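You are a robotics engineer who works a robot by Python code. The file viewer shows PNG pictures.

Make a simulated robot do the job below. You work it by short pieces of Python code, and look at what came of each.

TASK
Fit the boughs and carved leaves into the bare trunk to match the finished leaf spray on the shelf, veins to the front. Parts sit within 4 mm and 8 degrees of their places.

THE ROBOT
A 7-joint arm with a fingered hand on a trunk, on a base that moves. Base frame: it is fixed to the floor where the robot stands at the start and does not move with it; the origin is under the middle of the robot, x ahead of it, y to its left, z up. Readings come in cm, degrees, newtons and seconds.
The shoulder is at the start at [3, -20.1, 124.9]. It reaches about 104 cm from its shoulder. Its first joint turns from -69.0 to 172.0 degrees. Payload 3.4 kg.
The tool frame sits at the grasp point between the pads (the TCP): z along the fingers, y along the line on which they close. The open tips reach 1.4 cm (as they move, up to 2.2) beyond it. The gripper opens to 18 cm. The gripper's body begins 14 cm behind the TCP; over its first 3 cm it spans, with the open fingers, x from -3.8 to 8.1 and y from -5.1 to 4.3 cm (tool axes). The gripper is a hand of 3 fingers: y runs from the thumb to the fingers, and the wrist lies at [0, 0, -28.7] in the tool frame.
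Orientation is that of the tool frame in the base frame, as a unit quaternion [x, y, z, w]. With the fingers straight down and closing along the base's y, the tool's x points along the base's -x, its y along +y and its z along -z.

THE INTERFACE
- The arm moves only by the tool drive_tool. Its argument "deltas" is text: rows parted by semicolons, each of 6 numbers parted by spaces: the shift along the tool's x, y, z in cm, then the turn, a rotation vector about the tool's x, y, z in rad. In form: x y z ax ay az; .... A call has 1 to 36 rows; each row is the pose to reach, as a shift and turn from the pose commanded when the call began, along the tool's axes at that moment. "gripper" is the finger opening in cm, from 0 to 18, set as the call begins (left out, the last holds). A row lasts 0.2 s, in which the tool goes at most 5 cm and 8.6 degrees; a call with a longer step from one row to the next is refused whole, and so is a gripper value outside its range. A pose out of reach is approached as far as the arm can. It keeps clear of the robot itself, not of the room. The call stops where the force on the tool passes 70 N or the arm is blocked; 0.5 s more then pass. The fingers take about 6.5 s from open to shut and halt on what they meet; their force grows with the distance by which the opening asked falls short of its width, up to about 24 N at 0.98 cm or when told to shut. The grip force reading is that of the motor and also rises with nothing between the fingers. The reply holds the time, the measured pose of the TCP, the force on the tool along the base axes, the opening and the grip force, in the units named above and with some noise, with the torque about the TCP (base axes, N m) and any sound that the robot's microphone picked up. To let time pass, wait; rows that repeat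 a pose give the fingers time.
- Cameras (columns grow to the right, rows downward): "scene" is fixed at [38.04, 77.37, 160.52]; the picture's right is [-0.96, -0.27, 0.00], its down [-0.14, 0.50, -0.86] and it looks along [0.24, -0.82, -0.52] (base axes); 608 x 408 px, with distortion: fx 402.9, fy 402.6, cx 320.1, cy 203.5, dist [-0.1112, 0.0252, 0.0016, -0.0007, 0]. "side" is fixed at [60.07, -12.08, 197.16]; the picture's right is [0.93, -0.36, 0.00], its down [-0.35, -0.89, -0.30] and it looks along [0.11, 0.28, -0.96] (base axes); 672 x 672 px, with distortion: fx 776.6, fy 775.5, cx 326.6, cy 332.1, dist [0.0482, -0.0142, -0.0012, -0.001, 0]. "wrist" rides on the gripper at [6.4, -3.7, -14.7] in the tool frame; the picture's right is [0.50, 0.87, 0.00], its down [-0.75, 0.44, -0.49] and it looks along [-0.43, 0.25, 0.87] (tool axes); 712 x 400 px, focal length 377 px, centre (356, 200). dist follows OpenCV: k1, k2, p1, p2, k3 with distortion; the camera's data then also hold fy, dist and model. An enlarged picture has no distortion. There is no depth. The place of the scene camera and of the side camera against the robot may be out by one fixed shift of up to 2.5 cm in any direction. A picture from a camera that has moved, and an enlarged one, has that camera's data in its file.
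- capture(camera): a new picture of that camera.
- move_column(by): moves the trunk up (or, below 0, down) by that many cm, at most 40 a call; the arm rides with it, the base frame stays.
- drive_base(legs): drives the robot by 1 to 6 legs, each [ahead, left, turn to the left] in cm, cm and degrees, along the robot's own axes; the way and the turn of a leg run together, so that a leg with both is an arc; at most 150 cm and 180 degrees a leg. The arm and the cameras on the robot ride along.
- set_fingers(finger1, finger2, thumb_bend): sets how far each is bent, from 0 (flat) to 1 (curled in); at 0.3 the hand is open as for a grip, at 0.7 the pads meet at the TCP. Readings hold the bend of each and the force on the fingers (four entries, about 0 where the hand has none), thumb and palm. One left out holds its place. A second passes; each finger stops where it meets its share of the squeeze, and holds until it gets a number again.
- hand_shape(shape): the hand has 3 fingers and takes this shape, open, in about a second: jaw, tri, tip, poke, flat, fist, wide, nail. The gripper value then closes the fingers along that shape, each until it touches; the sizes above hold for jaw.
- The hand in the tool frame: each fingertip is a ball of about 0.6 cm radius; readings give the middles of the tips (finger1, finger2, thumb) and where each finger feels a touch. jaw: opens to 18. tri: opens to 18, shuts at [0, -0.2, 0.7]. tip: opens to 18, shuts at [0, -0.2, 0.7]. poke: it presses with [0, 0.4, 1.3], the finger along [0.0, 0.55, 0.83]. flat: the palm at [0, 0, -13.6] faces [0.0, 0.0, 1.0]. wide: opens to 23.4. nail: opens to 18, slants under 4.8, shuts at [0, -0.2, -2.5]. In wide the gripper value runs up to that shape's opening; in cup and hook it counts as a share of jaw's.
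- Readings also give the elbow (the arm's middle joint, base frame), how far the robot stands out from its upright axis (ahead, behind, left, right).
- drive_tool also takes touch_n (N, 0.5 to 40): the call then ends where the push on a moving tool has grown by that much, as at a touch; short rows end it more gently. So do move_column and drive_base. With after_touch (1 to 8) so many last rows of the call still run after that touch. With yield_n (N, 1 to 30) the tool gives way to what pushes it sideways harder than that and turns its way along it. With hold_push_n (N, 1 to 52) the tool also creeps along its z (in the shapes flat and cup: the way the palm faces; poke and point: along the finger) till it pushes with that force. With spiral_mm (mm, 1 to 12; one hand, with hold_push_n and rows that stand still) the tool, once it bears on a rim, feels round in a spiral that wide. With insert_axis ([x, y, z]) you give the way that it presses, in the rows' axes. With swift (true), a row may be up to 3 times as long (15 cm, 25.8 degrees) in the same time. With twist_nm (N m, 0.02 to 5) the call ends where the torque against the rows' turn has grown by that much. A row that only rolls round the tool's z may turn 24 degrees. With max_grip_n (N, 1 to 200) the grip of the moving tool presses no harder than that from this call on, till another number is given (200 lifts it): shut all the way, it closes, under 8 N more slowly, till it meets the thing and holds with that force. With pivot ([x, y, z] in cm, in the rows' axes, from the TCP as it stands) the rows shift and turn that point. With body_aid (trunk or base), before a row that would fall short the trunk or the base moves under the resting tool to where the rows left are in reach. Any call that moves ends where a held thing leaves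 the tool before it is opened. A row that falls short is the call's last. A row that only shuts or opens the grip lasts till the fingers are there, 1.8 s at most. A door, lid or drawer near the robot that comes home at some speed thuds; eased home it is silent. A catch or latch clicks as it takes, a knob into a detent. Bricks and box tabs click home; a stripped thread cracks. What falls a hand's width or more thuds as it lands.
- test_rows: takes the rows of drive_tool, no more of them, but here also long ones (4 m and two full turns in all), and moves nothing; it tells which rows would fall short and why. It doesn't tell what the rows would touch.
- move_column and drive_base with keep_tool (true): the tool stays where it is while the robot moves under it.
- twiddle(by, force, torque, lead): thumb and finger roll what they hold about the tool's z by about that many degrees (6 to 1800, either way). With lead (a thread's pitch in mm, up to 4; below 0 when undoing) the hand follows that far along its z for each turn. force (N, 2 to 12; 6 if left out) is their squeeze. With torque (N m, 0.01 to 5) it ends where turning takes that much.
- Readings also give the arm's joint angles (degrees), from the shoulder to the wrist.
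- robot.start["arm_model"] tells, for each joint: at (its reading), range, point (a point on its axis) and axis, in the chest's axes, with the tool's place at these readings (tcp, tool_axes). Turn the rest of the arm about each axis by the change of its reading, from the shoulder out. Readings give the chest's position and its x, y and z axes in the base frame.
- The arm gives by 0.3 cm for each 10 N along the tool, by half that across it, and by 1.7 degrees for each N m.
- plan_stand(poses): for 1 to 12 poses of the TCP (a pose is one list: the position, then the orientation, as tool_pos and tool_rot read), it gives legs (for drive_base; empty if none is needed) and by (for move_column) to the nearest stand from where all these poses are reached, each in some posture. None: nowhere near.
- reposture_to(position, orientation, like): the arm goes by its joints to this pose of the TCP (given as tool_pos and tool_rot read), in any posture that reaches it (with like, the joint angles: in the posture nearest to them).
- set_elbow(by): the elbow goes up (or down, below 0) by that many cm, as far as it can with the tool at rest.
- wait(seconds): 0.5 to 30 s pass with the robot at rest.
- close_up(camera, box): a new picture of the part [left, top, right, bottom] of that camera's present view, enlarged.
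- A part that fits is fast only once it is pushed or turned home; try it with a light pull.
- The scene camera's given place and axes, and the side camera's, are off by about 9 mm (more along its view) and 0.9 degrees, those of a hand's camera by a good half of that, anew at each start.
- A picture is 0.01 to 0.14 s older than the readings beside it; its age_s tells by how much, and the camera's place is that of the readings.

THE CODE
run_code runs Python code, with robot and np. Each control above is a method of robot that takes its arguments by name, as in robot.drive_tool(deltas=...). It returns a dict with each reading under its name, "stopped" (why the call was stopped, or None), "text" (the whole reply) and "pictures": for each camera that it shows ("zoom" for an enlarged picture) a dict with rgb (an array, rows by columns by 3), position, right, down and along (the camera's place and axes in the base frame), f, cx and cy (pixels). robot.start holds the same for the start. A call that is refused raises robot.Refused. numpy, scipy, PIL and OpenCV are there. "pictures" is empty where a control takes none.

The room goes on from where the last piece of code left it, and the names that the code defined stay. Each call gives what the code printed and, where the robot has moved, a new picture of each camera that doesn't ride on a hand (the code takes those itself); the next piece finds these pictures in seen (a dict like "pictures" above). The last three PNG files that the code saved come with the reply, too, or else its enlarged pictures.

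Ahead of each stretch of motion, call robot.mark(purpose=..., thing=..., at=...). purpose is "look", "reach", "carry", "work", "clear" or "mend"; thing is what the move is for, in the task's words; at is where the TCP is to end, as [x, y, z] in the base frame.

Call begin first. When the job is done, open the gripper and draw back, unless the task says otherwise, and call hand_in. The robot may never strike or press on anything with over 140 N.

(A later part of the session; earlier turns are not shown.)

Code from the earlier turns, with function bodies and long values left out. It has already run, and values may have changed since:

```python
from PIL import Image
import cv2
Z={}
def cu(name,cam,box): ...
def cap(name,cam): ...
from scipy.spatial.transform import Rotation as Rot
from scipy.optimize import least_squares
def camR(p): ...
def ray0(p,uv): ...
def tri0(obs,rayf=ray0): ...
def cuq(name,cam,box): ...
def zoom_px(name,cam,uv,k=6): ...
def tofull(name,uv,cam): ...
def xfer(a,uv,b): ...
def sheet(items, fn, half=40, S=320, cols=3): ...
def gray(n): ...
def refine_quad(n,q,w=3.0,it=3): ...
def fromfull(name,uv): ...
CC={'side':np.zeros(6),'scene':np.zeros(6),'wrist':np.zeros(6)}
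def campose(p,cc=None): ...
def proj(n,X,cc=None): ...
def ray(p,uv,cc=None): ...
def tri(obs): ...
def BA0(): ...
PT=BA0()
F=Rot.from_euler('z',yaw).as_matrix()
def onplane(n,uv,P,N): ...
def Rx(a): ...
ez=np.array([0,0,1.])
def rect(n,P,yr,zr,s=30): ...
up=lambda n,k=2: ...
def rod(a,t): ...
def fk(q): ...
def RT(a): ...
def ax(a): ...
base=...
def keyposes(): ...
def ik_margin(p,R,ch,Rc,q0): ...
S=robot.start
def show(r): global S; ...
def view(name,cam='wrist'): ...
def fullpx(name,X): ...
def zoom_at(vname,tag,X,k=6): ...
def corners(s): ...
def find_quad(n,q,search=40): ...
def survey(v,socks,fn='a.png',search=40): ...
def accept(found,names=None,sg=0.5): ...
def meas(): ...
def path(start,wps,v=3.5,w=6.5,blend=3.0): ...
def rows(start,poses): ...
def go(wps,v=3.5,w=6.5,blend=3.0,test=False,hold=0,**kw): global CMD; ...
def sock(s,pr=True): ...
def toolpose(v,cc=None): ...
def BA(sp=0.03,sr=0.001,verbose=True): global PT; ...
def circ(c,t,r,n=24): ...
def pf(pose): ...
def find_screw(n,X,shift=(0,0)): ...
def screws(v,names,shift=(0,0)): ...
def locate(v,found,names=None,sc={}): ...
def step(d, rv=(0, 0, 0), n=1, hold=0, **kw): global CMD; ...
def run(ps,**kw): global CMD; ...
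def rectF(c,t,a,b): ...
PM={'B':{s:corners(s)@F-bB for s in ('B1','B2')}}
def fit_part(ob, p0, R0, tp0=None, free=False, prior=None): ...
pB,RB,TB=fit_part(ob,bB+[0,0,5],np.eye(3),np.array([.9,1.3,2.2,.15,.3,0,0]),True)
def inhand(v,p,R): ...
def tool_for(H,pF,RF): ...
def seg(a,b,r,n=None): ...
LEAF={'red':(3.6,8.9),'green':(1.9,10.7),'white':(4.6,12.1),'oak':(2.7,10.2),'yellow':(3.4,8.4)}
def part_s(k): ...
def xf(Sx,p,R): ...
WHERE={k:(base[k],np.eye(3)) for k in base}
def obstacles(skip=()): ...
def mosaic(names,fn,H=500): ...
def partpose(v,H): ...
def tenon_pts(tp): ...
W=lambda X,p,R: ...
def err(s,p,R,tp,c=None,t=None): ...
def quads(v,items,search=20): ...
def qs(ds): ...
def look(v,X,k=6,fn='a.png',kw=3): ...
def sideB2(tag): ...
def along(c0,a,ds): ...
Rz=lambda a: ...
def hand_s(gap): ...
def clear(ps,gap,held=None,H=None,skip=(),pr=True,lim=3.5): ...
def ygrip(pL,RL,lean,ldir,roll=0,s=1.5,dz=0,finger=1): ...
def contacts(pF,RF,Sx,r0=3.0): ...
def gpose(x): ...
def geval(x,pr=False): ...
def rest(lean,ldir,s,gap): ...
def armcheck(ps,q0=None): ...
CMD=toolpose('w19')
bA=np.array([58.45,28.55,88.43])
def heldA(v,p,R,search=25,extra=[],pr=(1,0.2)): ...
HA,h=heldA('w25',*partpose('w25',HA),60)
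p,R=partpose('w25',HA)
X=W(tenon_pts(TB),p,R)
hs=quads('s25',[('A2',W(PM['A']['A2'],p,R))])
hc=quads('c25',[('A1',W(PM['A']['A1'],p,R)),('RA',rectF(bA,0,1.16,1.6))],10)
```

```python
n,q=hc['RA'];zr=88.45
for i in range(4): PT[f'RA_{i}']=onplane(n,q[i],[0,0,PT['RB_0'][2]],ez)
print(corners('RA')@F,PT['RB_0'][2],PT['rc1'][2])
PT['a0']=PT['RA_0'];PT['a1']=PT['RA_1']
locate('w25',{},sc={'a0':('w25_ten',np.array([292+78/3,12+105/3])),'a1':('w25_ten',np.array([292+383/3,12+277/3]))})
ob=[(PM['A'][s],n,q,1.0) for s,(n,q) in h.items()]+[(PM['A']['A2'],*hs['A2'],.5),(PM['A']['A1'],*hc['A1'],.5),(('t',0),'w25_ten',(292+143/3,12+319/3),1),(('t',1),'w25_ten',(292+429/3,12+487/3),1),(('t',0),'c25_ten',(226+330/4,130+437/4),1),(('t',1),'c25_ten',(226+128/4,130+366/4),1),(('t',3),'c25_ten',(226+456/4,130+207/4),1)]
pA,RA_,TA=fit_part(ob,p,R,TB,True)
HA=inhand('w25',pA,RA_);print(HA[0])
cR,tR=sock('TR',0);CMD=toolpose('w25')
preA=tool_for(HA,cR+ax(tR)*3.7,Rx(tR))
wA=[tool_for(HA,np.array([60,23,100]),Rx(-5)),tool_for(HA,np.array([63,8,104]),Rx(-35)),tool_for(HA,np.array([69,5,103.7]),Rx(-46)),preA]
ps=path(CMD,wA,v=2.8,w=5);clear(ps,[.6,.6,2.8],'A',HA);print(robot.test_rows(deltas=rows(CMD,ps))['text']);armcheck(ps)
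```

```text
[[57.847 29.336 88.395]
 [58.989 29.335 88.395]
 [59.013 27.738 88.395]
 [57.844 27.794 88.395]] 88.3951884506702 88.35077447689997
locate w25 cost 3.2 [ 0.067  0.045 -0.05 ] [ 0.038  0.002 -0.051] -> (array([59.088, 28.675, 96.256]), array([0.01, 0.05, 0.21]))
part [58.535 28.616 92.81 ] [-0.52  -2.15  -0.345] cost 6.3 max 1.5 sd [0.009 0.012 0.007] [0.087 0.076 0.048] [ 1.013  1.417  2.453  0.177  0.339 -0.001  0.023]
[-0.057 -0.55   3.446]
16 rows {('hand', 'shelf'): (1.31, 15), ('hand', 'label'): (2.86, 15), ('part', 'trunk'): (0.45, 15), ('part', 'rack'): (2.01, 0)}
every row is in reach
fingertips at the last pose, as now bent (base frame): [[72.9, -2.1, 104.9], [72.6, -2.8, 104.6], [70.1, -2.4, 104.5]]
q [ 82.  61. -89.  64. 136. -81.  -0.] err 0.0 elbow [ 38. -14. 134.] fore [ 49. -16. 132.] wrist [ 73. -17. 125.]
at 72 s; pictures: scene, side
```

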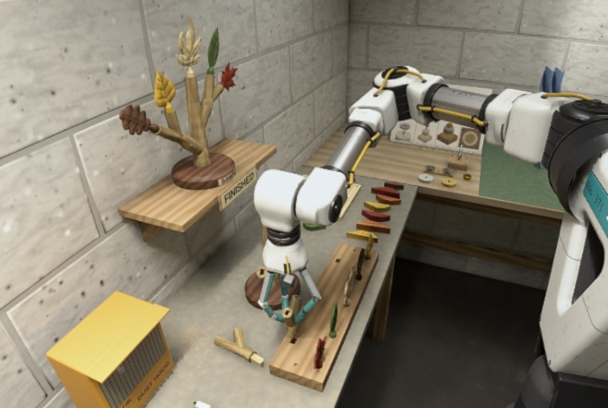

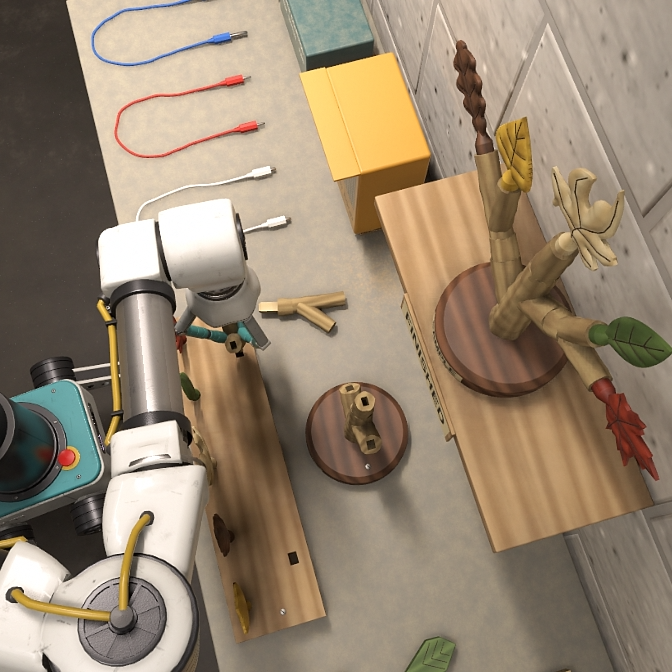

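```python
clear([tool_for(HA,cR+ax(tR)*d,Rx(tR)) for d in (2,1,0)],[.6,.6,2.8],skip=['A'])
run(ps)
view('w26');view('c26','scene');view('s26','side')
print(pf(preA),pf(toolpose('w26')))
HA2,h=heldA('w26',*partpose('w26',HA),40)
p,R=partpose('w26',HA);X=W(tenon_pts(TA),p,R)
hs=quads('s26',[('A1',W(PM['A']['A1'],p,R))])
zoom_at('w26','ten',X.mean(0));zoom_at('s26','ten',X.mean(0));zoom_at('c26','ten',X.mean(0))
sheet(qs([h,hs])+[('c26_ten',proj('c26_ten',X.mean(0)),None,100)],'a.png',S=250,cols=4)
sheet([('w26_ten',proj('w26_ten',X[:2]).mean(0)-[0,30],proj('w26_ten',np.vstack([X[:2],corners('TR')[[0,1,3]]])),100),('s26_ten',proj('s26_ten',X).mean(0),proj('s26_ten',X[[0,1,3]]),75)],'b.png',S=600,cols=2)
```

```text
3 rows {('hand', 'trunk'): (1.96, 2), ('hand', 'shelf'): (1.21, 0), ('hand', 'label'): (1.87, 1)}
t 75.3 stop: None | posF [ 72.05   3.68 104.82] rvF [46.54  1.86  1.24] | F_F [-0.  -0.8 -0.6] T_F [-0.03  0.01  0.01] | gap 2.53 grip 24.0 [0.0, 0.0, 0.0, 0.0, 23.9, 0.0]
   q [83.5, 62.2, -91.0, 66.0, 136.8, -80.0, 0.3] elbow [35.64, -17.52, 134.48] tips [[0.75, 0.77, 0.54], [0.03, 0.67, 0.13], [-0.02, -1.82, 0.48]]
    ['touch: [-, -, [0.11, -1.63, 0.56]]']
(array([ 72.153,   3.775, 104.89 ]), array([46.56,  1.86,  1.41])) (array([ 72.232,   3.565, 104.879]), array([46.63,  1.76,  1.3 ]))
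w26_A1 shift [0.3 2.5] shape 1.0 sc 91
w26_A2 shift [1.3 1.6] shape 0.8 sc 33
part [ 71.551   6.027 102.584] [46.68  -0.123  0.069] cost 0.3 max 0.5 sd [0.048 0.009 0.047] [0.236 0.279 0.304] []
in hand [ 0.028 -0.56   3.387] [ 0.045 -2.15  -0.372]
s26_A1 shift [-7.1 -5. ] shape 0.1 sc 77
at 75 s; pictures: scene, side, a.png, b.png
```

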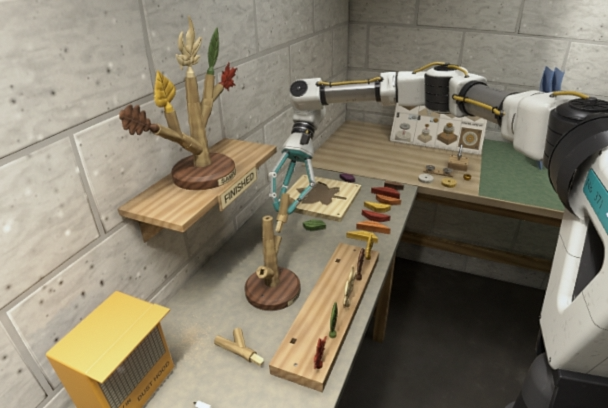

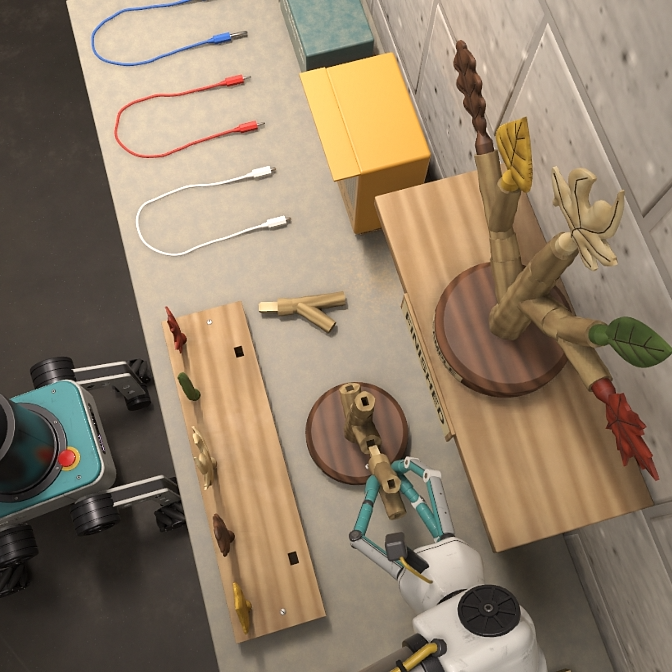

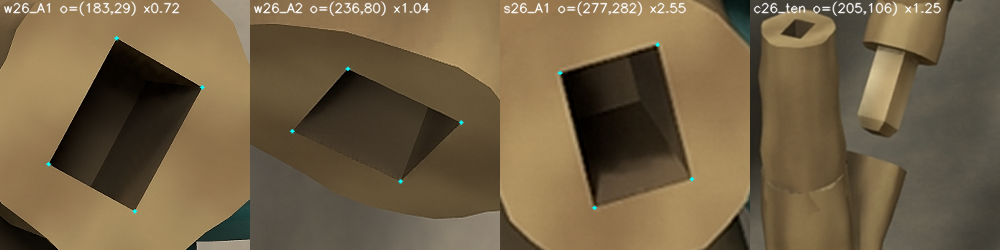

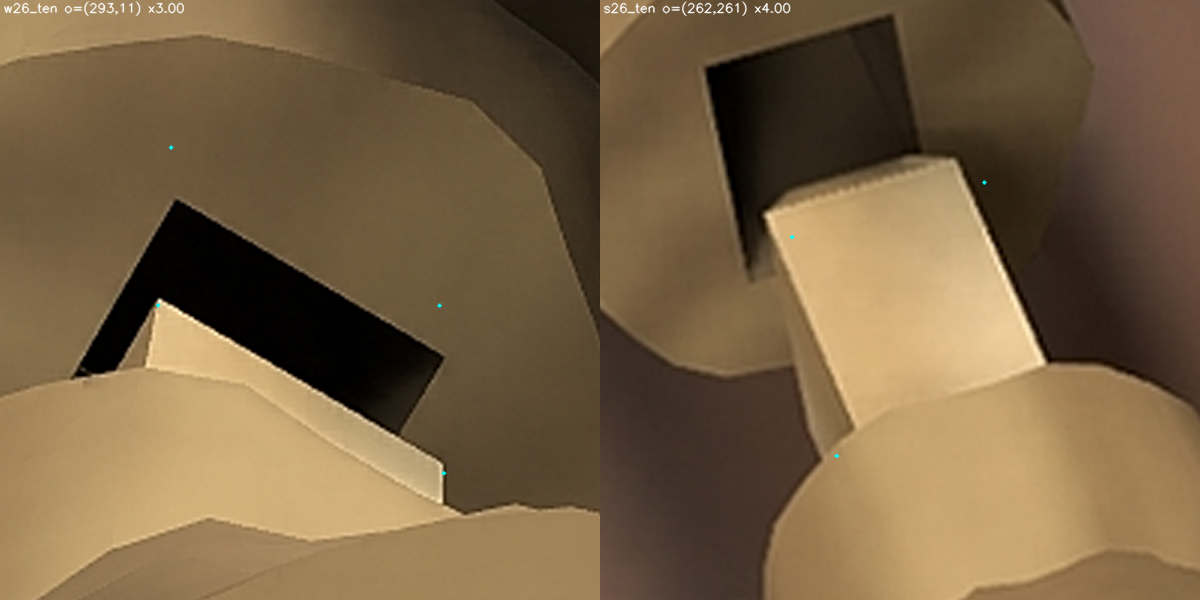

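```python
def joint(v,stat,ob,H,tp,hs=(0.1,0.02)):
    # stat: (world points, image, uv); ob as in fit_part; H: prior pose in the hand
    pm,Rm=meas();TP=tenon_pts(tp)
    mp=lambda k:TP[[k[1]+(4 if k[0]=='u' else 0)]] if isinstance(k,tuple) else np.atleast_2d(k)
    def un(x):
        cc=dict(CC);cc[v]=x[:6];Hn=(H[0]+x[6:9],Rot.from_rotvec(x[9:]).as_matrix()@H[1]);t=toolpose(v,cc);return cc,Hn,t
    def res(x):
        cc,Hn,t=un(x);p,R=partpose(t,Hn)
        return np.concatenate([((proj(n,np.atleast_2d(X),cc)-np.atleast_2d(q))/1.0).ravel() for X,n,q in stat]+[((proj(n,W(mp(k),p,R),cc)-np.atleast_2d(uv))/s).ravel() for k,n,uv,s in ob]+[x[:3]/0.1,x[3:6]/0.001,(t[0]-pm)/0.1,Rot.from_matrix(t[1]@Rm.T).as_rotvec()/0.0015,x[6:9]/hs[0],x[9:]/hs[1]])
    s=least_squares(res,np.zeros(12));cc,Hn,t=un(s.x);CC[v]=s.x[:6]
    print('joint cost',round(s.cost,1),'max',np.abs(s.fun).max().round(1),'tool',pf(t),'dH',s.x[6:9],np.degrees(s.x[9:]));return Hn,partpose(t,Hn)
T_=lambda o,s,uv:np.array(o)+np.array(uv,float)/s
ob=[(PM['A'][s],n,q,1.5) for s,(n,q) in h.items()]+[(PM['A']['A1'],*hs['A1'],.5),(('t',0),'w26_ten',T_((293,11),3,(159,298)),1),(('t',1),'w26_ten',T_((293,11),3,(444,464)),1),(('t',0),'s26_ten',T_((262,261),4,(164,213)),.6),(('t',1),'s26_ten',T_((262,261),4,(358,158)),.6)]
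HA,(p,R)=joint('w26',[(PT['TR_0'],'w26_ten',T_((293,11),3,(176,199))),(PT['TR_1'],'w26_ten',T_((293,11),3,(444,357)))],ob,HA,TA)
err('TR',p,R,TA)
```

```text
joint cost 6.1 max 1.5 tool (array([ 72.133,   3.702, 104.911]), array([46.62,  1.73,  1.27])) dH [ 0.021 -0.005 -0.018] [ 0.082  0.189 -0.13 ]
tip in socket frame [-0.012  0.026  0.99 ] base [-0.015 -0.01   3.783] rot [ 0.255 -0.081  0.039]
at 75 s; pictures: none, as the robot has not moved
```

```python
CMD=toolpose('w26');aR=ax(tR)
seat=(CMD[0]-F@aR*3.78,CMD[1])
robot.mark(purpose='work',thing='short bough',at=list(seat[0]))
r=run(along(seat,aR,[3.5,3.2,2.9,2.65,2.4,2.1,1.7,1.3,0.9,0.6,0.3,0.1,0]),touch_n=4)
def sideA1(tag):
    view(tag,'side');X=W(PM['A']['A1'],cR,Rx(tR));return quads(tag,[('A1',X)],40)
sideA1('s27');Image.fromarray(Z['s27_A1']['rgb']).save('a.png')
```

```text
t 78.1 stop: None | posF [ 72.16   6.17 102.28] rvF [46.73  1.7   1.16] | F_F [ 0.9 -1.2  3. ] T_F [ 0.03  0.03 -0.05] | gap 2.53 grip 24.1 [0.0, 0.0, 0.0, 0.1, 24.1, 0.0]
   q [80.8, 61.3, -90.9, 68.7, 136.4, -75.5, 1.0] elbow [36.61, -17.54, 133.55] tips [[0.75, 0.77, 0.54], [0.03, 0.67, 0.13], [-0.02, -1.82, 0.48]]
    ['touch: [-, -, [0.01, -1.55, 0.65]]']
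s27_A1 shift [0.8 9. ] shape 0.2 sc 80
at 78 s; pictures: scene, side, a.png
```

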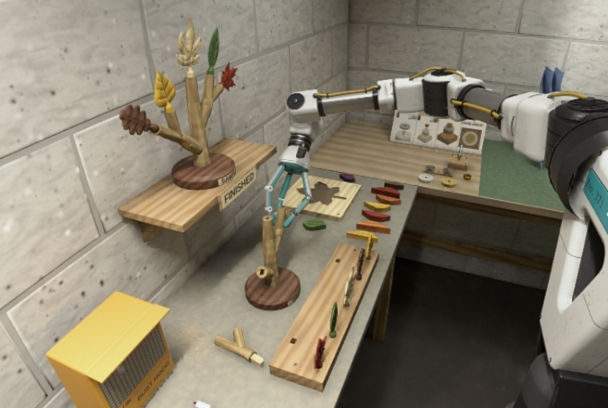

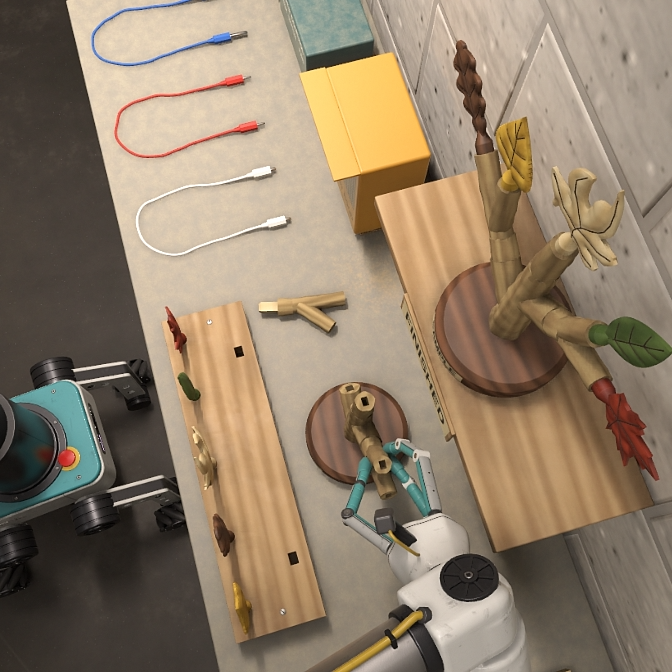

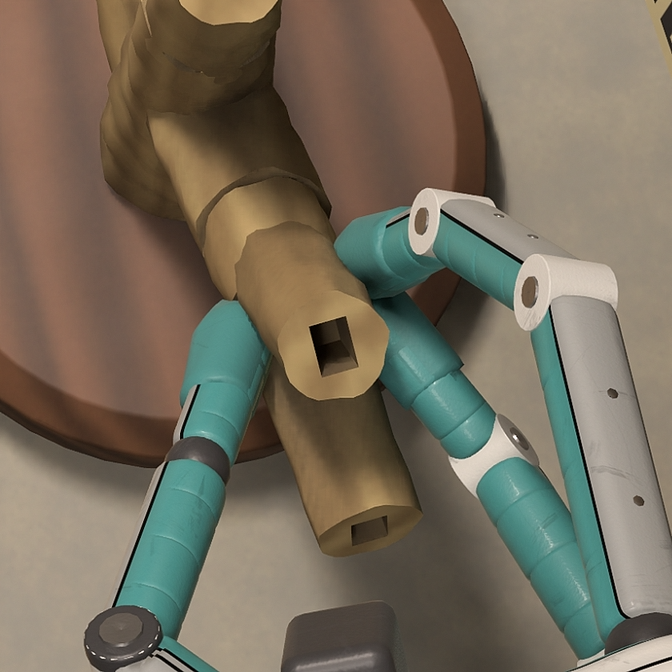

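```python
r=run(along(seat,aR,[-.15,-.3,-.45,-.6,-.75,-.9]),touch_n=14)
sideA1('s28');view('w28');_=heldA('w28',*partpose('w28',HA),40);Image.fromarray(Z['s28_A1']['rgb']).save('a.png')
```

```text
t 80.2 stop: stopped in row 6: the force on the tool changed by as much as was asked; the commanded pose now lies on the row's line, as far along as the tool got | posF [ 72.09   6.38 102.22] rvF [46.79  1.79  0.99] | F_F [-1.3 -1.9  4. ] T_F [-0.02  0.08  0.05] | gap 2.58 grip 24.5 [0.0, 0.0, 0.0, 0.1, 27.5, 0.1]
   q [80.4, 61.1, -90.5, 68.6, 136.2, -75.4, 1.3] elbow [36.36, -17.28, 133.46] tips [[0.69, 0.63, 0.48], [0.03, 0.67, 0.13], [-0.02, -1.82, 0.48]]
    ['touch: [-, -, [0.01, -1.57, 0.59]]', "stopped in row 6: the force on the tool changed by as much as was asked; the commanded pose now lies on the row's line, as far along as the tool got"]
s28_A1 shift [0.4 0.4] shape 0.3 sc 77
w28_A1 shift [ 7.4 -6.9] shape 1.9 sc 85
w28_A2 shift [11.4  4.4] shape 1.5 sc 36
part [71.45   8.84  99.924] [46.196 -0.04   0.528] cost 0.3 max 0.5 sd [0.048 0.01  0.046] [0.236 0.28  0.305] []
in hand [ 0.017 -0.585  3.344] [-0.573 -1.673  0.276]
at 80 s; pictures: scene, side, a.png
```

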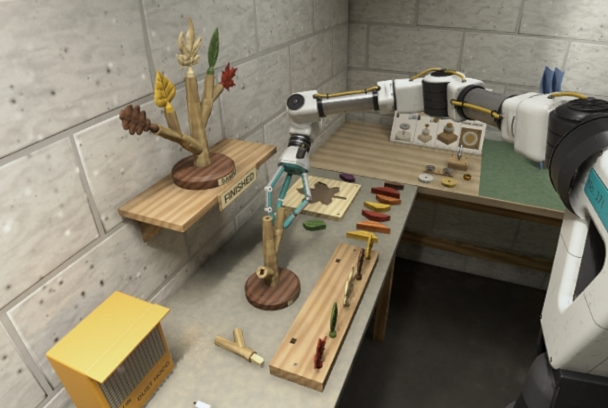

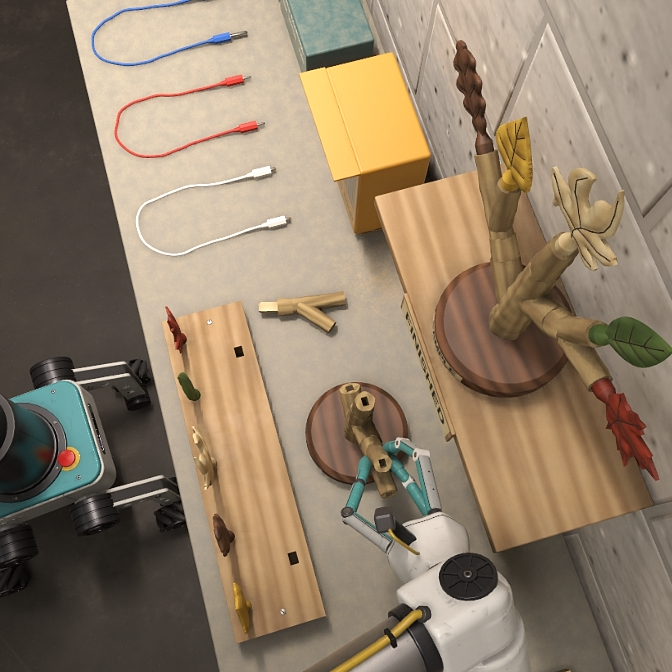

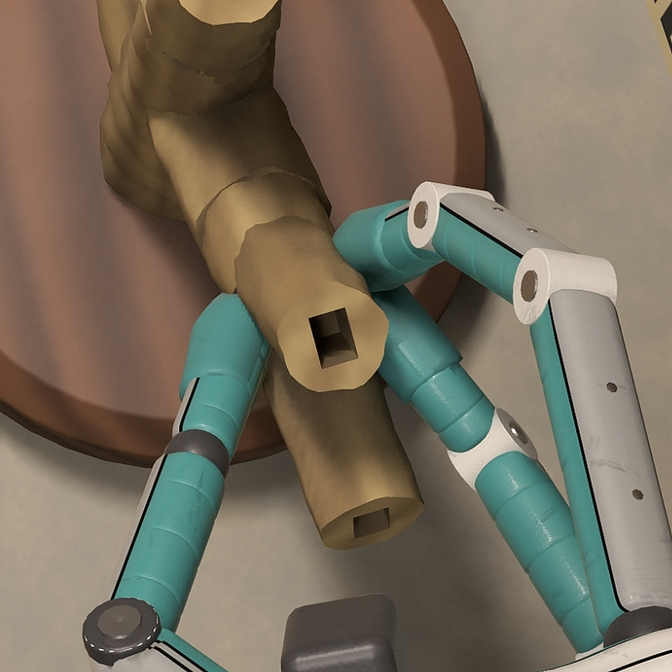

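```python
home=CMD
def axial(a):
    f=F.T@(np.array(S.get('mean force',S['contact_force']))-[0,0,-0.5]);return round(float(f@a),2)
for d in (0.3,0.42,0.54,0.66):
    run(along(home,aR,[d,d,d]));n,q=sideA1('s29')['A1'];e=(q-proj(n,W(PM['A']['A1'],cR,Rx(tR)))).mean(0)
    print(d,'axial',axial(aR),e)
    if axial(aR)<-2.0 or e[1]>3.5: break
Image.fromarray(Z['s29_A1']['rgb']).save('a.png')
```

```text
t 81.4 stop: None | posF [ 72.13   6.33 102.39] rvF [46.79  1.96  1.32] | F_F [-0.5  1.1 -0.6] T_F [-0.01  0.01 -0.03] | gap 2.57 grip 23.8 [0.0, 0.1, 0.0, 0.1, 24.4, 0.0]
   q [80.4, 61.1, -90.2, 68.1, 136.3, -76.2, 0.8] elbow [36.49, -17.12, 133.2] tips [[0.67, 0.78, 0.49], [0.03, 0.67, 0.13], [-0.02, -1.82, 0.48]]
    ['mean force: [0.06, 1.02, -0.57]', 'touch: [-, -, [0.04, -1.53, 0.65]]']
s29_A1 shift [1.6 7.8] shape 0.2 sc 79
0.3 axial -0.78 [1.603 7.826]
at 81 s; pictures: scene, side, a.png
```

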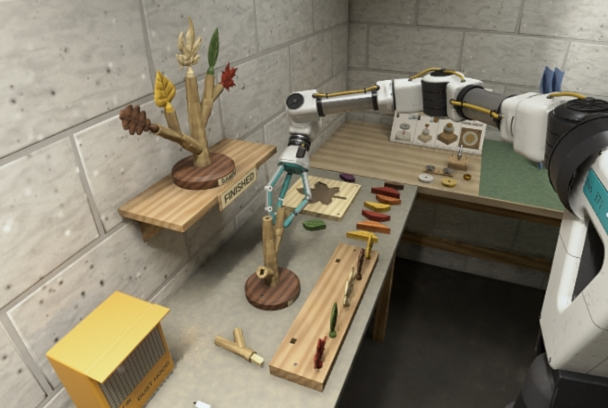

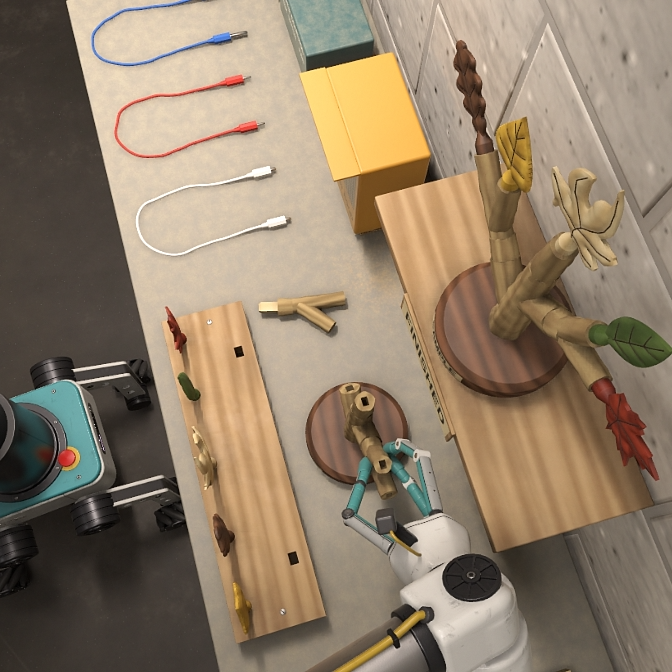

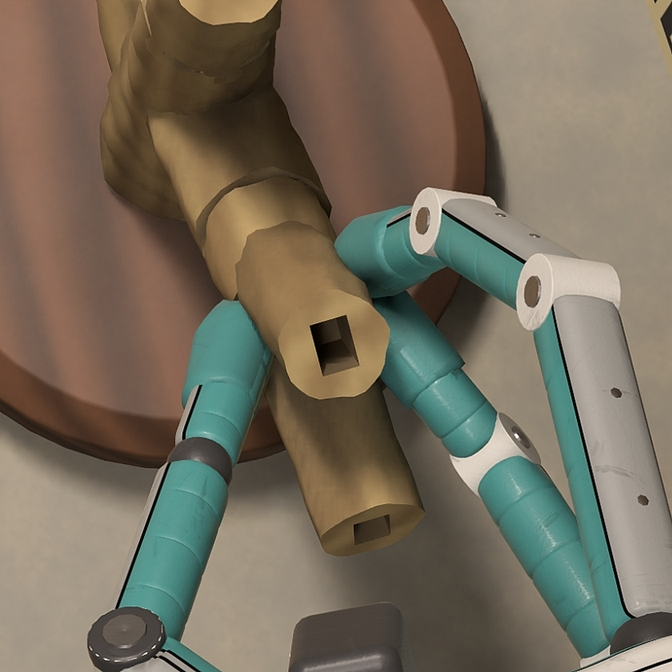

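```python
WHERE['A']=(cR,Rx(tR))
clear(along(home,aR,[0,1,2,3,4,5,6]),4.0)
run(along(home,aR,[0.1,-.1,-.25]))
robot.mark(purpose='clear',thing='short bough',at=list(home[0]+F@aR*6))
run(along(home,aR,[-.2,-.1,0,0,0]),gripper=4.0)
sideA1('s30');Image.fromarray(Z['s30_A1']['rgb']).save('a.png')
```

```text
7 rows {('hand', 'A'): (0.19, 3), ('hand', 'trunk'): (2.3, 0), ('hand', 'shelf'): (1.34, 1), ('hand', 'label'): (1.19, 1)}
t 82.5 stop: None | posF [ 72.03   6.46 102.28] rvF [46.8   1.79  1.32] | F_F [ 1.3 -1.3  4.5] T_F [ 0.02  0.01 -0.07] | gap 2.58 grip 24.2 [0.0, 0.0, 0.1, 0.1, 24.9, 0.0]
   q [80.1, 61.1, -90.1, 68.3, 136.3, -75.8, 0.9] elbow [36.52, -16.96, 133.21] tips [[0.67, 0.78, 0.49], [-0.02, 0.66, 0.21], [-0.02, -1.82, 0.48]]
    ['touch: [-, -, [-0.03, -1.46, 0.62]]']
t 85.6 stop: None | posF [ 71.93   6.5  102.19] rvF [46.62  1.78  1.24] | F_F [0.7 0.2 0.6] T_F [-0.08 -0.04  0.  ] | gap 3.99 grip 0.0 [0.1, 0.0, 0.0, 0.0, 0.0, 0.0]
   q [80.1, 61.4, -90.0, 69.1, 135.8, -75.4, 1.4] elbow [36.14, -17.59, 133.33] tips [[2.26, 1.41, 0.7], [-2.28, 1.29, 0.69], [-0.02, -2.57, 0.75]]
    ['mean force: [0.12, -0.24, 0.12]']
s30_A1 shift [-0.2  3.2] shape 0.1 sc 79
at 86 s; pictures: scene, side, a.png
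```

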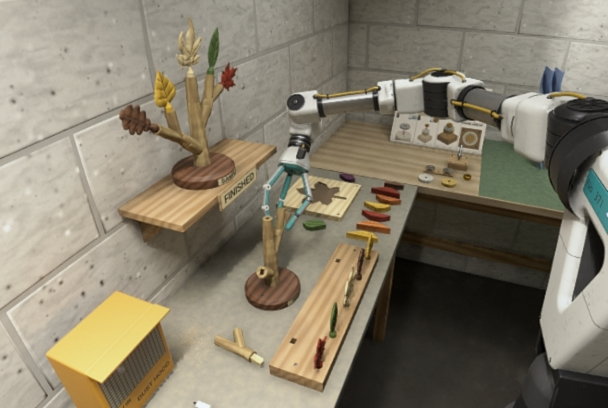

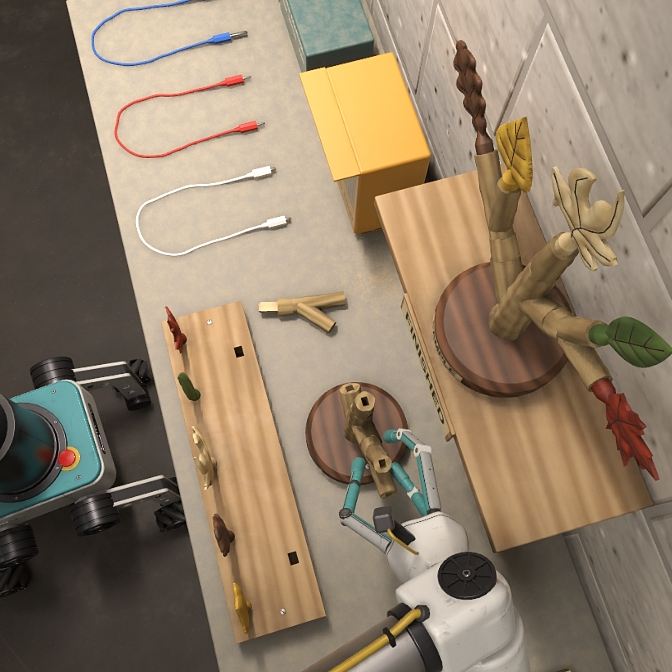

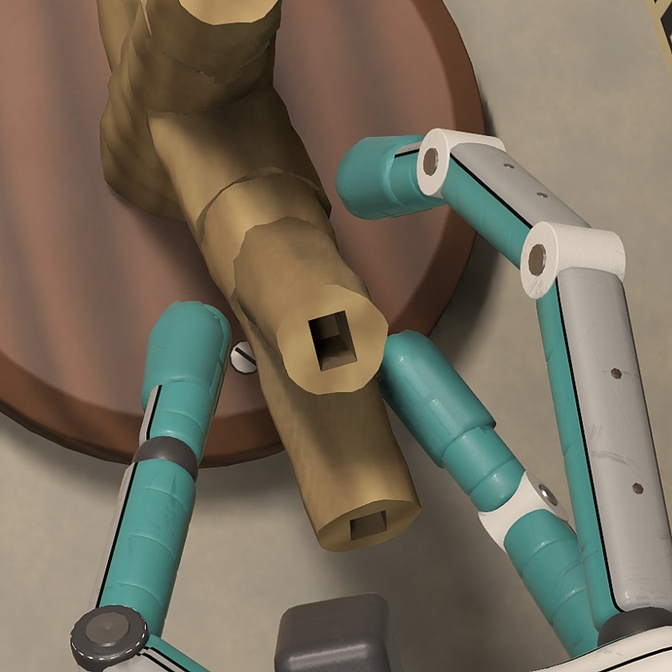

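```python
run([(home[0]+F@(aR*d+[x,0,0]),home[1]) for d,x in [(.4,.12),(1.2,.2),(2.4,.2),(3.8,.2),(5.2,.1),(6.3,-.1),(6.8,-.3)]])
view('w31');view('s31','side');view('c31','scene')
hA=quads('w31',[(s,W(PM['A'][s],cR,Rx(tR))) for s in('A1','A2')],40);hs=quads('s31',[(s,W(PM['A'][s],cR,Rx(tR))) for s in('A1','A2')],10)
ft=quads('w31',[('T0',corners('T0'))],30)
sheet(qs([hA,hs,ft]),'a.png',S=200,cols=5)
zr=88.38;its=[]
for k in LEAF:
    base[k][2]=zr;base[k][0]=50.9
    for v in ('s31','c31'):
        n=zoom_at(v,k,F@(base[k]+[0,0,3]));its.append((n,proj(n,F@base[k]),proj(n,circ(base[k],0,.82,16)),48 if v[0]=='s' else 30))
sheet(its[::2]+its[1::2],'b.png',S=240,cols=5);print(base)
```

```text
t 87.4 stop: None | posF [ 71.7    1.63 106.65] rvF [46.63  1.62  1.24] | F_F [1.  0.2 0.3] T_F [-0.    0.02  0.02] | gap 3.99 grip 0.0 [0.1, 0.0, 0.0, 0.0, 0.0, 0.2]
   q [83.1, 63.5, -87.2, 64.9, 135.1, -83.7, 0.9] elbow [35.01, -18.41, 134.8] tips [[2.26, 1.41, 0.7], [-2.28, 1.29, 0.69], [-0.02, -2.57, 0.75]]
w31_A1 shift [-10.2  10.7] shape 0.4 sc 88
w31_A2 shift [-9.2  8.4] shape 0.6 sc 41
s31_A1 shift [-0.2  3.2] shape 0.2 sc 79
s31_A2 shift [-1.2 -9.2] shape 1.7 sc 25
{'A': array([58.47, 28.55, 88.43]), 'B': array([58.46, -1.5 , 88.25]), 'red': array([50.9  , 32.558, 88.38 ]), 'green': array([50.9 , 24.07, 88.38]), 'white': array([50.9  , 14.003, 88.38 ]), 'oak': array([50.9  ,  4.034, 88.38 ]), 'yellow': array([50.9  , -4.948, 88.38 ])}
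at 87 s; pictures: scene, side, a.png, b.png
```

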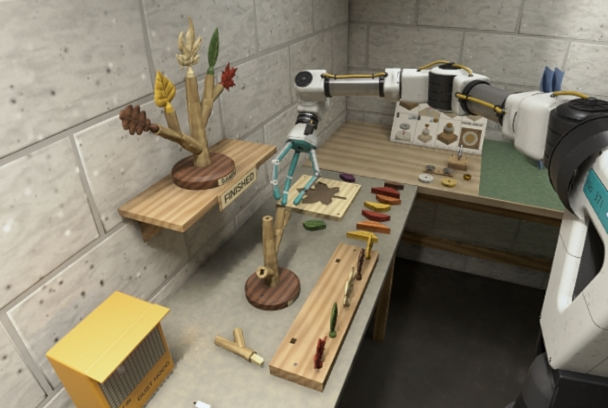

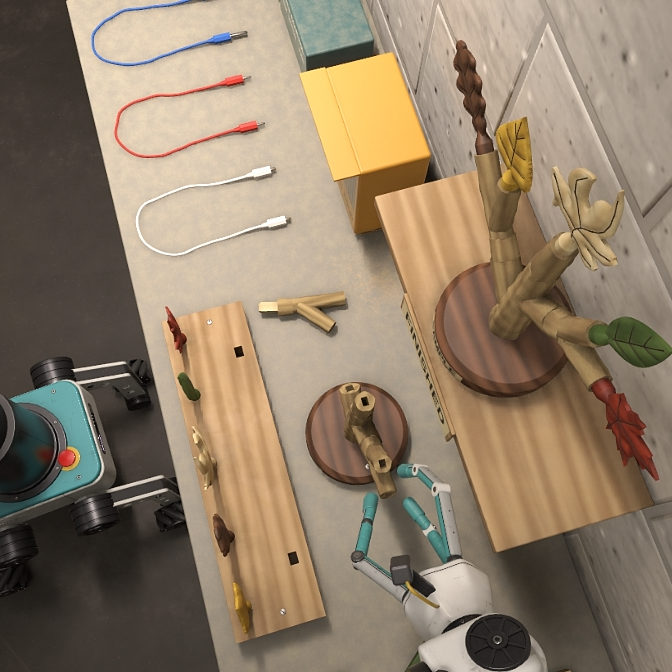

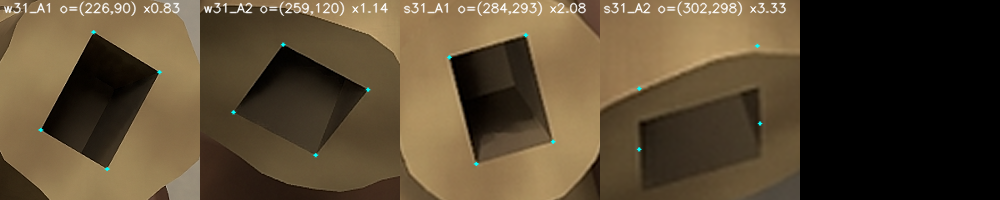

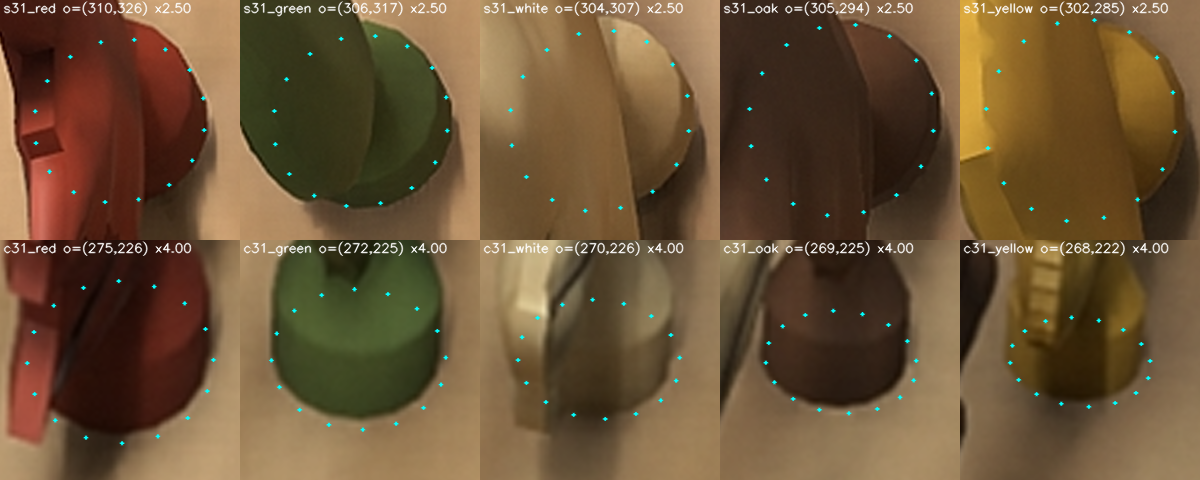

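```python
for k,d in (('red',-.08),('green',-.04),('white',.03),('oak',-.03),('yellow',-.05)): base[k]+=[0.03,d,0]
H0=inhand('w31',cR,Rx(tR))
_,(pA,RA_)=joint('w31',[],[(PM['A'][s],n,q,1.0) for s,(n,q) in hA.items()]+[(PM['A']['A1'],*hs['A1'],.5),(PM['A']['A2'][[0,1]],'s31_A2',[T_((302,298),3.33,(40,122)),T_((302,298),3.33,(159,86))],.7)],H0,TA,hs=(.2,.01))
err('TR',pA,RA_,TA);WHERE['A']=(pA,RA_)
SOCK={'green':(pA+RA_@PM['A']['A1'].mean(0),RA_@Rx(22.0)),'red':(pA+RA_@PM['A']['A2'].mean(0),RA_@Rx(-26.2)),'white':(sock('T0',0)[0],Rx(-3.1))}
def leafgrip(k,a,zb=4.0,dx=0.3): return base[k]+[dx,0,zb]+0.7*ax(a)
CMD=toolpose('w31')
g=leafgrip('red',15)
w=[(F@[66,1,110],RT(-38)),(F@[56,22,107],RT(0)),(F@(g+[.25,0,0]+ax(15)*8),RT(15)),(F@(g+[.25,0,0]+ax(15)*5.5),RT(15))]
ps=path(CMD,w,v=3.5,w=6);clear(ps,3.6)
H=(RT(15).T@F@(base['red']-g),RT(15).T@F);c,Rs=SOCK['red']
clear([tool_for(H,c+Rs[:,2]*d,Rs) for d in (3,0)],3.4,skip=['red'])
print(robot.test_rows(deltas=rows(CMD,ps+[(F@g,RT(15)),(F@[60,5,110],RT(-30)),tool_for(H,c+Rs[:,2]*4,Rs),tool_for(H,c,Rs)]))['text'])
```

```text
joint cost 3.0 max 1.7 tool (array([ 71.864,   1.656, 106.73 ]), array([46.58,  1.64,  1.25])) dH [-0.074 -0.027 -0.033] [-0.066  0.252  0.018]
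tip in socket frame [-0.    -0.027 -2.832] base [-0.003 -0.064 -0.04 ] rot [ 0.272 -0.077 -0.02 ]
16 rows {('hand', 'A'): (1.84, 0), ('hand', 'red'): (0.83, 15), ('hand', 'shelf'): (2.62, 0)}
2 rows {('hand', 'A'): (3.06, 1), ('hand', 'shelf'): (2.36, 0)}
would fall short: row 19 (row 19: the arm is stretched; short by 0.4 cm and 1.0 degrees; another posture of the arm reaches the last pose; with body_aid the robot looks for a place from which the rows are in reach)
fingertips at the last pose, as now bent (base frame): [[72.7, -7.0, 105.8], [72.3, -9.4, 101.9], [68.6, -7.8, 103.8]]
at 87 s; pictures: scene, side
```

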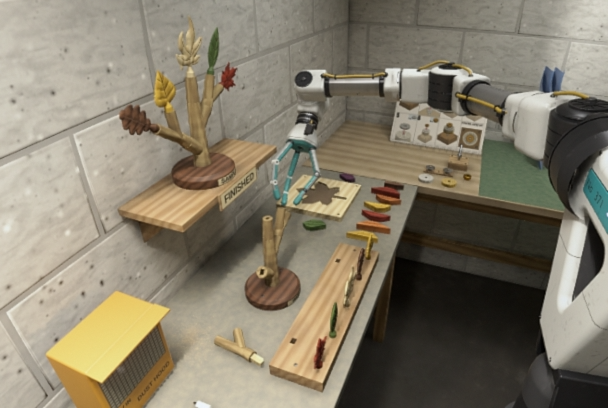

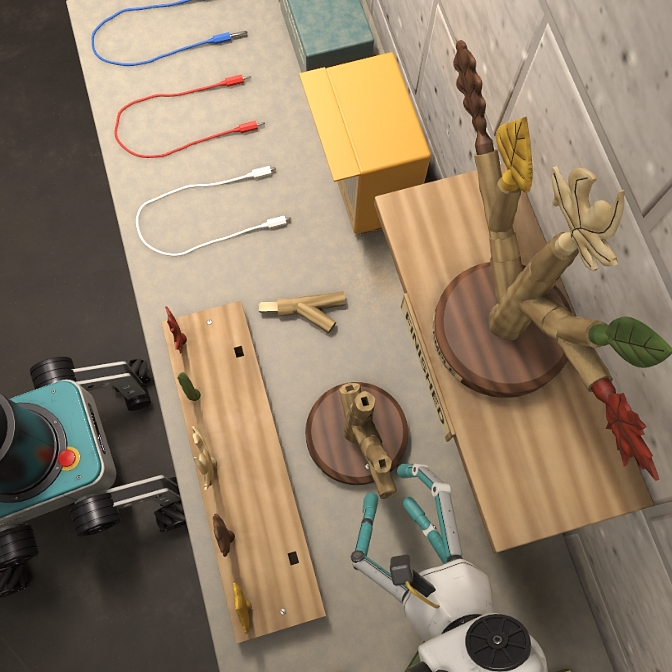

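```python
a=25;g=leafgrip('red',a)
w=[(F@[66,1,110],RT(-38)),(F@[56,22,107],RT(2)),(F@(g+[.25,0,0]+ez*8.5),RT(a)),(F@(g+[.25,0,0]+ez*6),RT(a))]
ps=path(CMD,w,v=3.5,w=6);o=clear(ps,3.6)
H=(RT(a).T@F@(base['red']-g),RT(a).T@F)
clear([tool_for(H,c+Rs[:,2]*d,Rs) for d in (3,0)],3.4,skip=['red'])
t=robot.test_rows(deltas=rows(CMD,ps+[(F@g,RT(a)),(F@[60,5,110],RT(-30)),tool_for(H,c+Rs[:,2]*4,Rs),tool_for(H,c,Rs)]))['text'];print(t)
if t.startswith('every'):
    robot.mark(purpose='reach',thing='red leaf',at=list(F@g))
    run(ps,gripper=3.6)
    view('w32');view('c32','scene');f=quads('w32',[('RA',corners('RA')),('TL',corners('TL'))],30);print(pf(ps[-1]))
    n=zoom_at('c32','x',F@(g+[0,0,2]));mosaic(['w32',n],'a.png',400);sheet(qs([f]),'b.png',S=200)
```

```text
16 rows {('hand', 'A'): (1.84, 0), ('hand', 'red'): (0.95, 15), ('hand', 'shelf'): (2.6, 0)}
2 rows {('hand', 'A'): (2.73, 1), ('hand', 'shelf'): (2.2, 0)}
every row is in reach
fingertips at the last pose, as now bent (base frame): [[72.7, -6.6, 105.5], [72.3, -9.7, 102.1], [68.6, -7.8, 103.8]]
t 91.7 stop: None | posF [51.21 32.56 99.16] rvF [-25.22   0.33   0.37] | F_F [0.5 0.1 0.2] T_F [ 0.01  0.02 -0.03] | gap 3.61 grip 0.0 [0.0, 0.0, 0.1, 0.0, 0.0, 0.0]
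   q [90.8, 19.2, -108.2, 120.1, 88.8, -98.4, 106.8] elbow [52.47, 5.21, 136.06] tips [[2.05, 1.19, 0.66], [-2.12, 1.11, 0.65], [-0.05, -2.52, 0.65]]
w32_RA shift [  0.6 -31. ] shape 6.7 sc 2
w32_TL shift [7.1 4.2] shape 0.2 sc 95
(array([51.48 , 32.774, 99.014]), array([-25.,   0.,  -0.]))
at 92 s; pictures: scene, side, a.png, b.png
```

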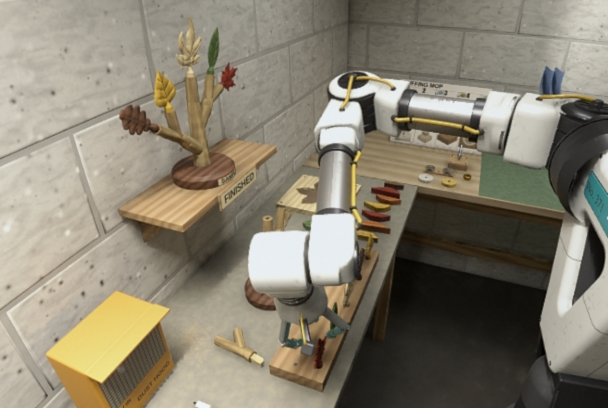

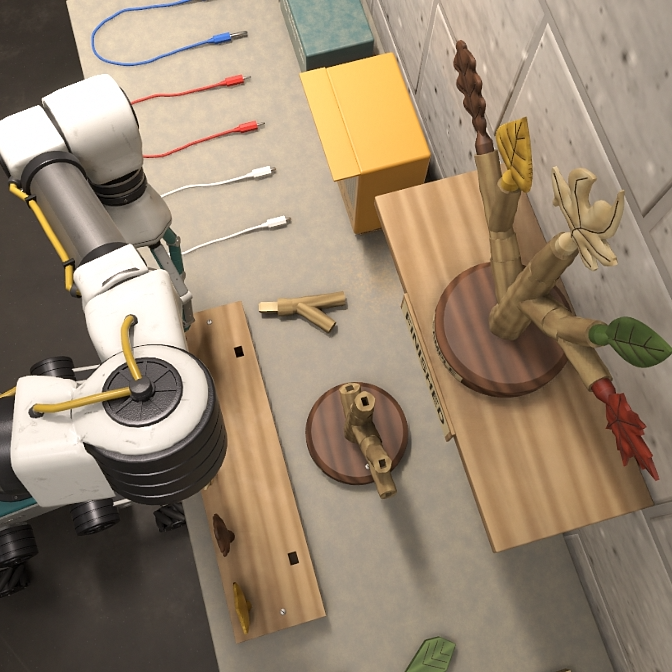

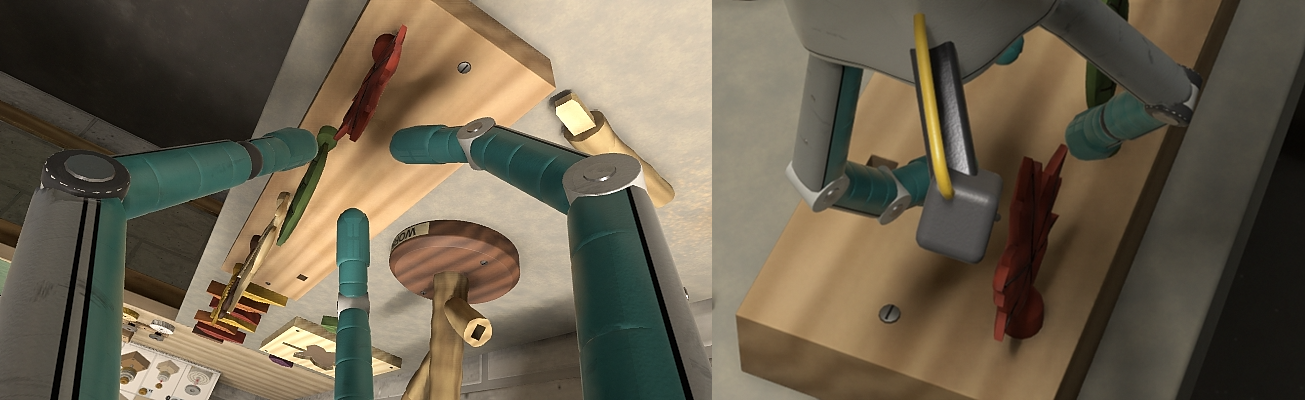

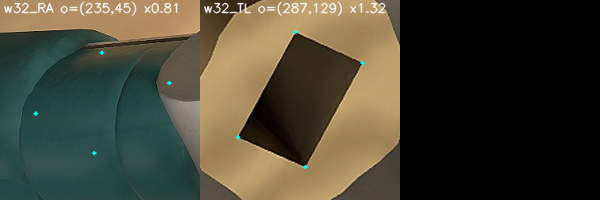

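```python
def find_screw(n,X,shift=(0,0)):
    g=gray(n);c=proj(n,X)+shift;o,Rc=campose(Z[n]);ppc=Z[n]['f']/((X-o)@Rc[:,2])
    k=int(ppc*0.2)|1;bh=cv2.morphologyEx(g.astype(np.float32),cv2.MORPH_CLOSE,cv2.getStructuringElement(cv2.MORPH_ELLIPSE,(k,k)))
    m=((g<0.6*bh)&(g<62)).astype(np.uint8);j=max(3,int(ppc*.06)|1);m=cv2.morphologyEx(m,cv2.MORPH_OPEN,cv2.getStructuringElement(cv2.MORPH_ELLIPSE,(j,j)))
    N,lab,st,ce=cv2.connectedComponentsWithStats(m);best=None
    for i in range(1,N):
        a=st[i,4]/ppc**2;d=np.linalg.norm(ce[i]-c)/ppc
        if 0.03<a<0.11 and d<0.3 and(best is None or d<best[0]): best=(d,ce[i])
    return None if best is None else best[1]
sc=screws('w32',['sA']);CMD=locate('w32',f,['TL'],sc)
go([(F@(g+[.25,0,4.5]),RT(a)),(F@(g+[.2,0,1.5]),RT(a)),(F@g,RT(a))],v=1.5,blend=1)
view('w33');f=quads('w33',[('TL',corners('TL'))],30);sc=screws('w33',['sA']);cur=locate('w33',f,['TL'],sc);print(g)
n=zoom_at('w33','x',F@(base['red']+[0,0,3]),2.5);Image.fromarray(Z[n]['rgb']).save('a.png')
sheet([(n,uv,uv,70) for n,uv in sc.values()]+qs([f]),'b.png',S=200)
```

```text
sA shift [9.4 5.6]
locate w32 cost 1.8 [-0.101 -0.013 -0.043] [-0.011 -0.004 -0.019] -> (array([51.271, 32.56 , 99.265]), array([-25.19,   0.33,   0.32]))
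t 93.5 stop: None | posF [51.28 32.97 92.82] rvF [-25.02  -0.15   0.13] | F_F [-0.9  0.7 -0.5] T_F [-0.02 -0.03 -0.02] | gap 3.61 grip 0.0 [0.0, 0.0, 0.1, 0.0, 0.1, 0.0]
   q [85.3, 17.3, -113.1, 116.2, 81.6, -94.4, 107.0] elbow [52.38, 6.3, 132.74] tips [[2.05, 1.19, 0.66], [-2.12, 1.11, 0.65], [-0.05, -2.52, 0.65]]
    ["joints allow a turn about the tool's z of: [70.0, -280.0]"]
locate w33 cost 1.5 [ 0.071  0.06  -0.067] [-0.01  -0.012  0.008] -> (array([51.217, 32.908, 92.887]), array([-24.98,  -0.13,   0.13]))
[51.23  32.774 93.014]
Traceback (most recent call last):
  File "code74", line 15, in <module>
    sheet([(n,uv,uv,70) for n,uv in sc.values()]+qs([f]),'b.png',S=200)
    ~~~~~^^^^^^^^^^^^^^^^^^^^^^^^^^^^^^^^^^^^^^^^^^^^^^^^^^^^^^^^^^^^^^
  File "code8", line 35, in sheet
    im=np.vstack([np.hstack(tiles[i:i+cols]) for i in range(0,len(tiles),cols)])
ValueError: need at least one array to concatenate
at 94 s; pictures: scene, side, a.png
```

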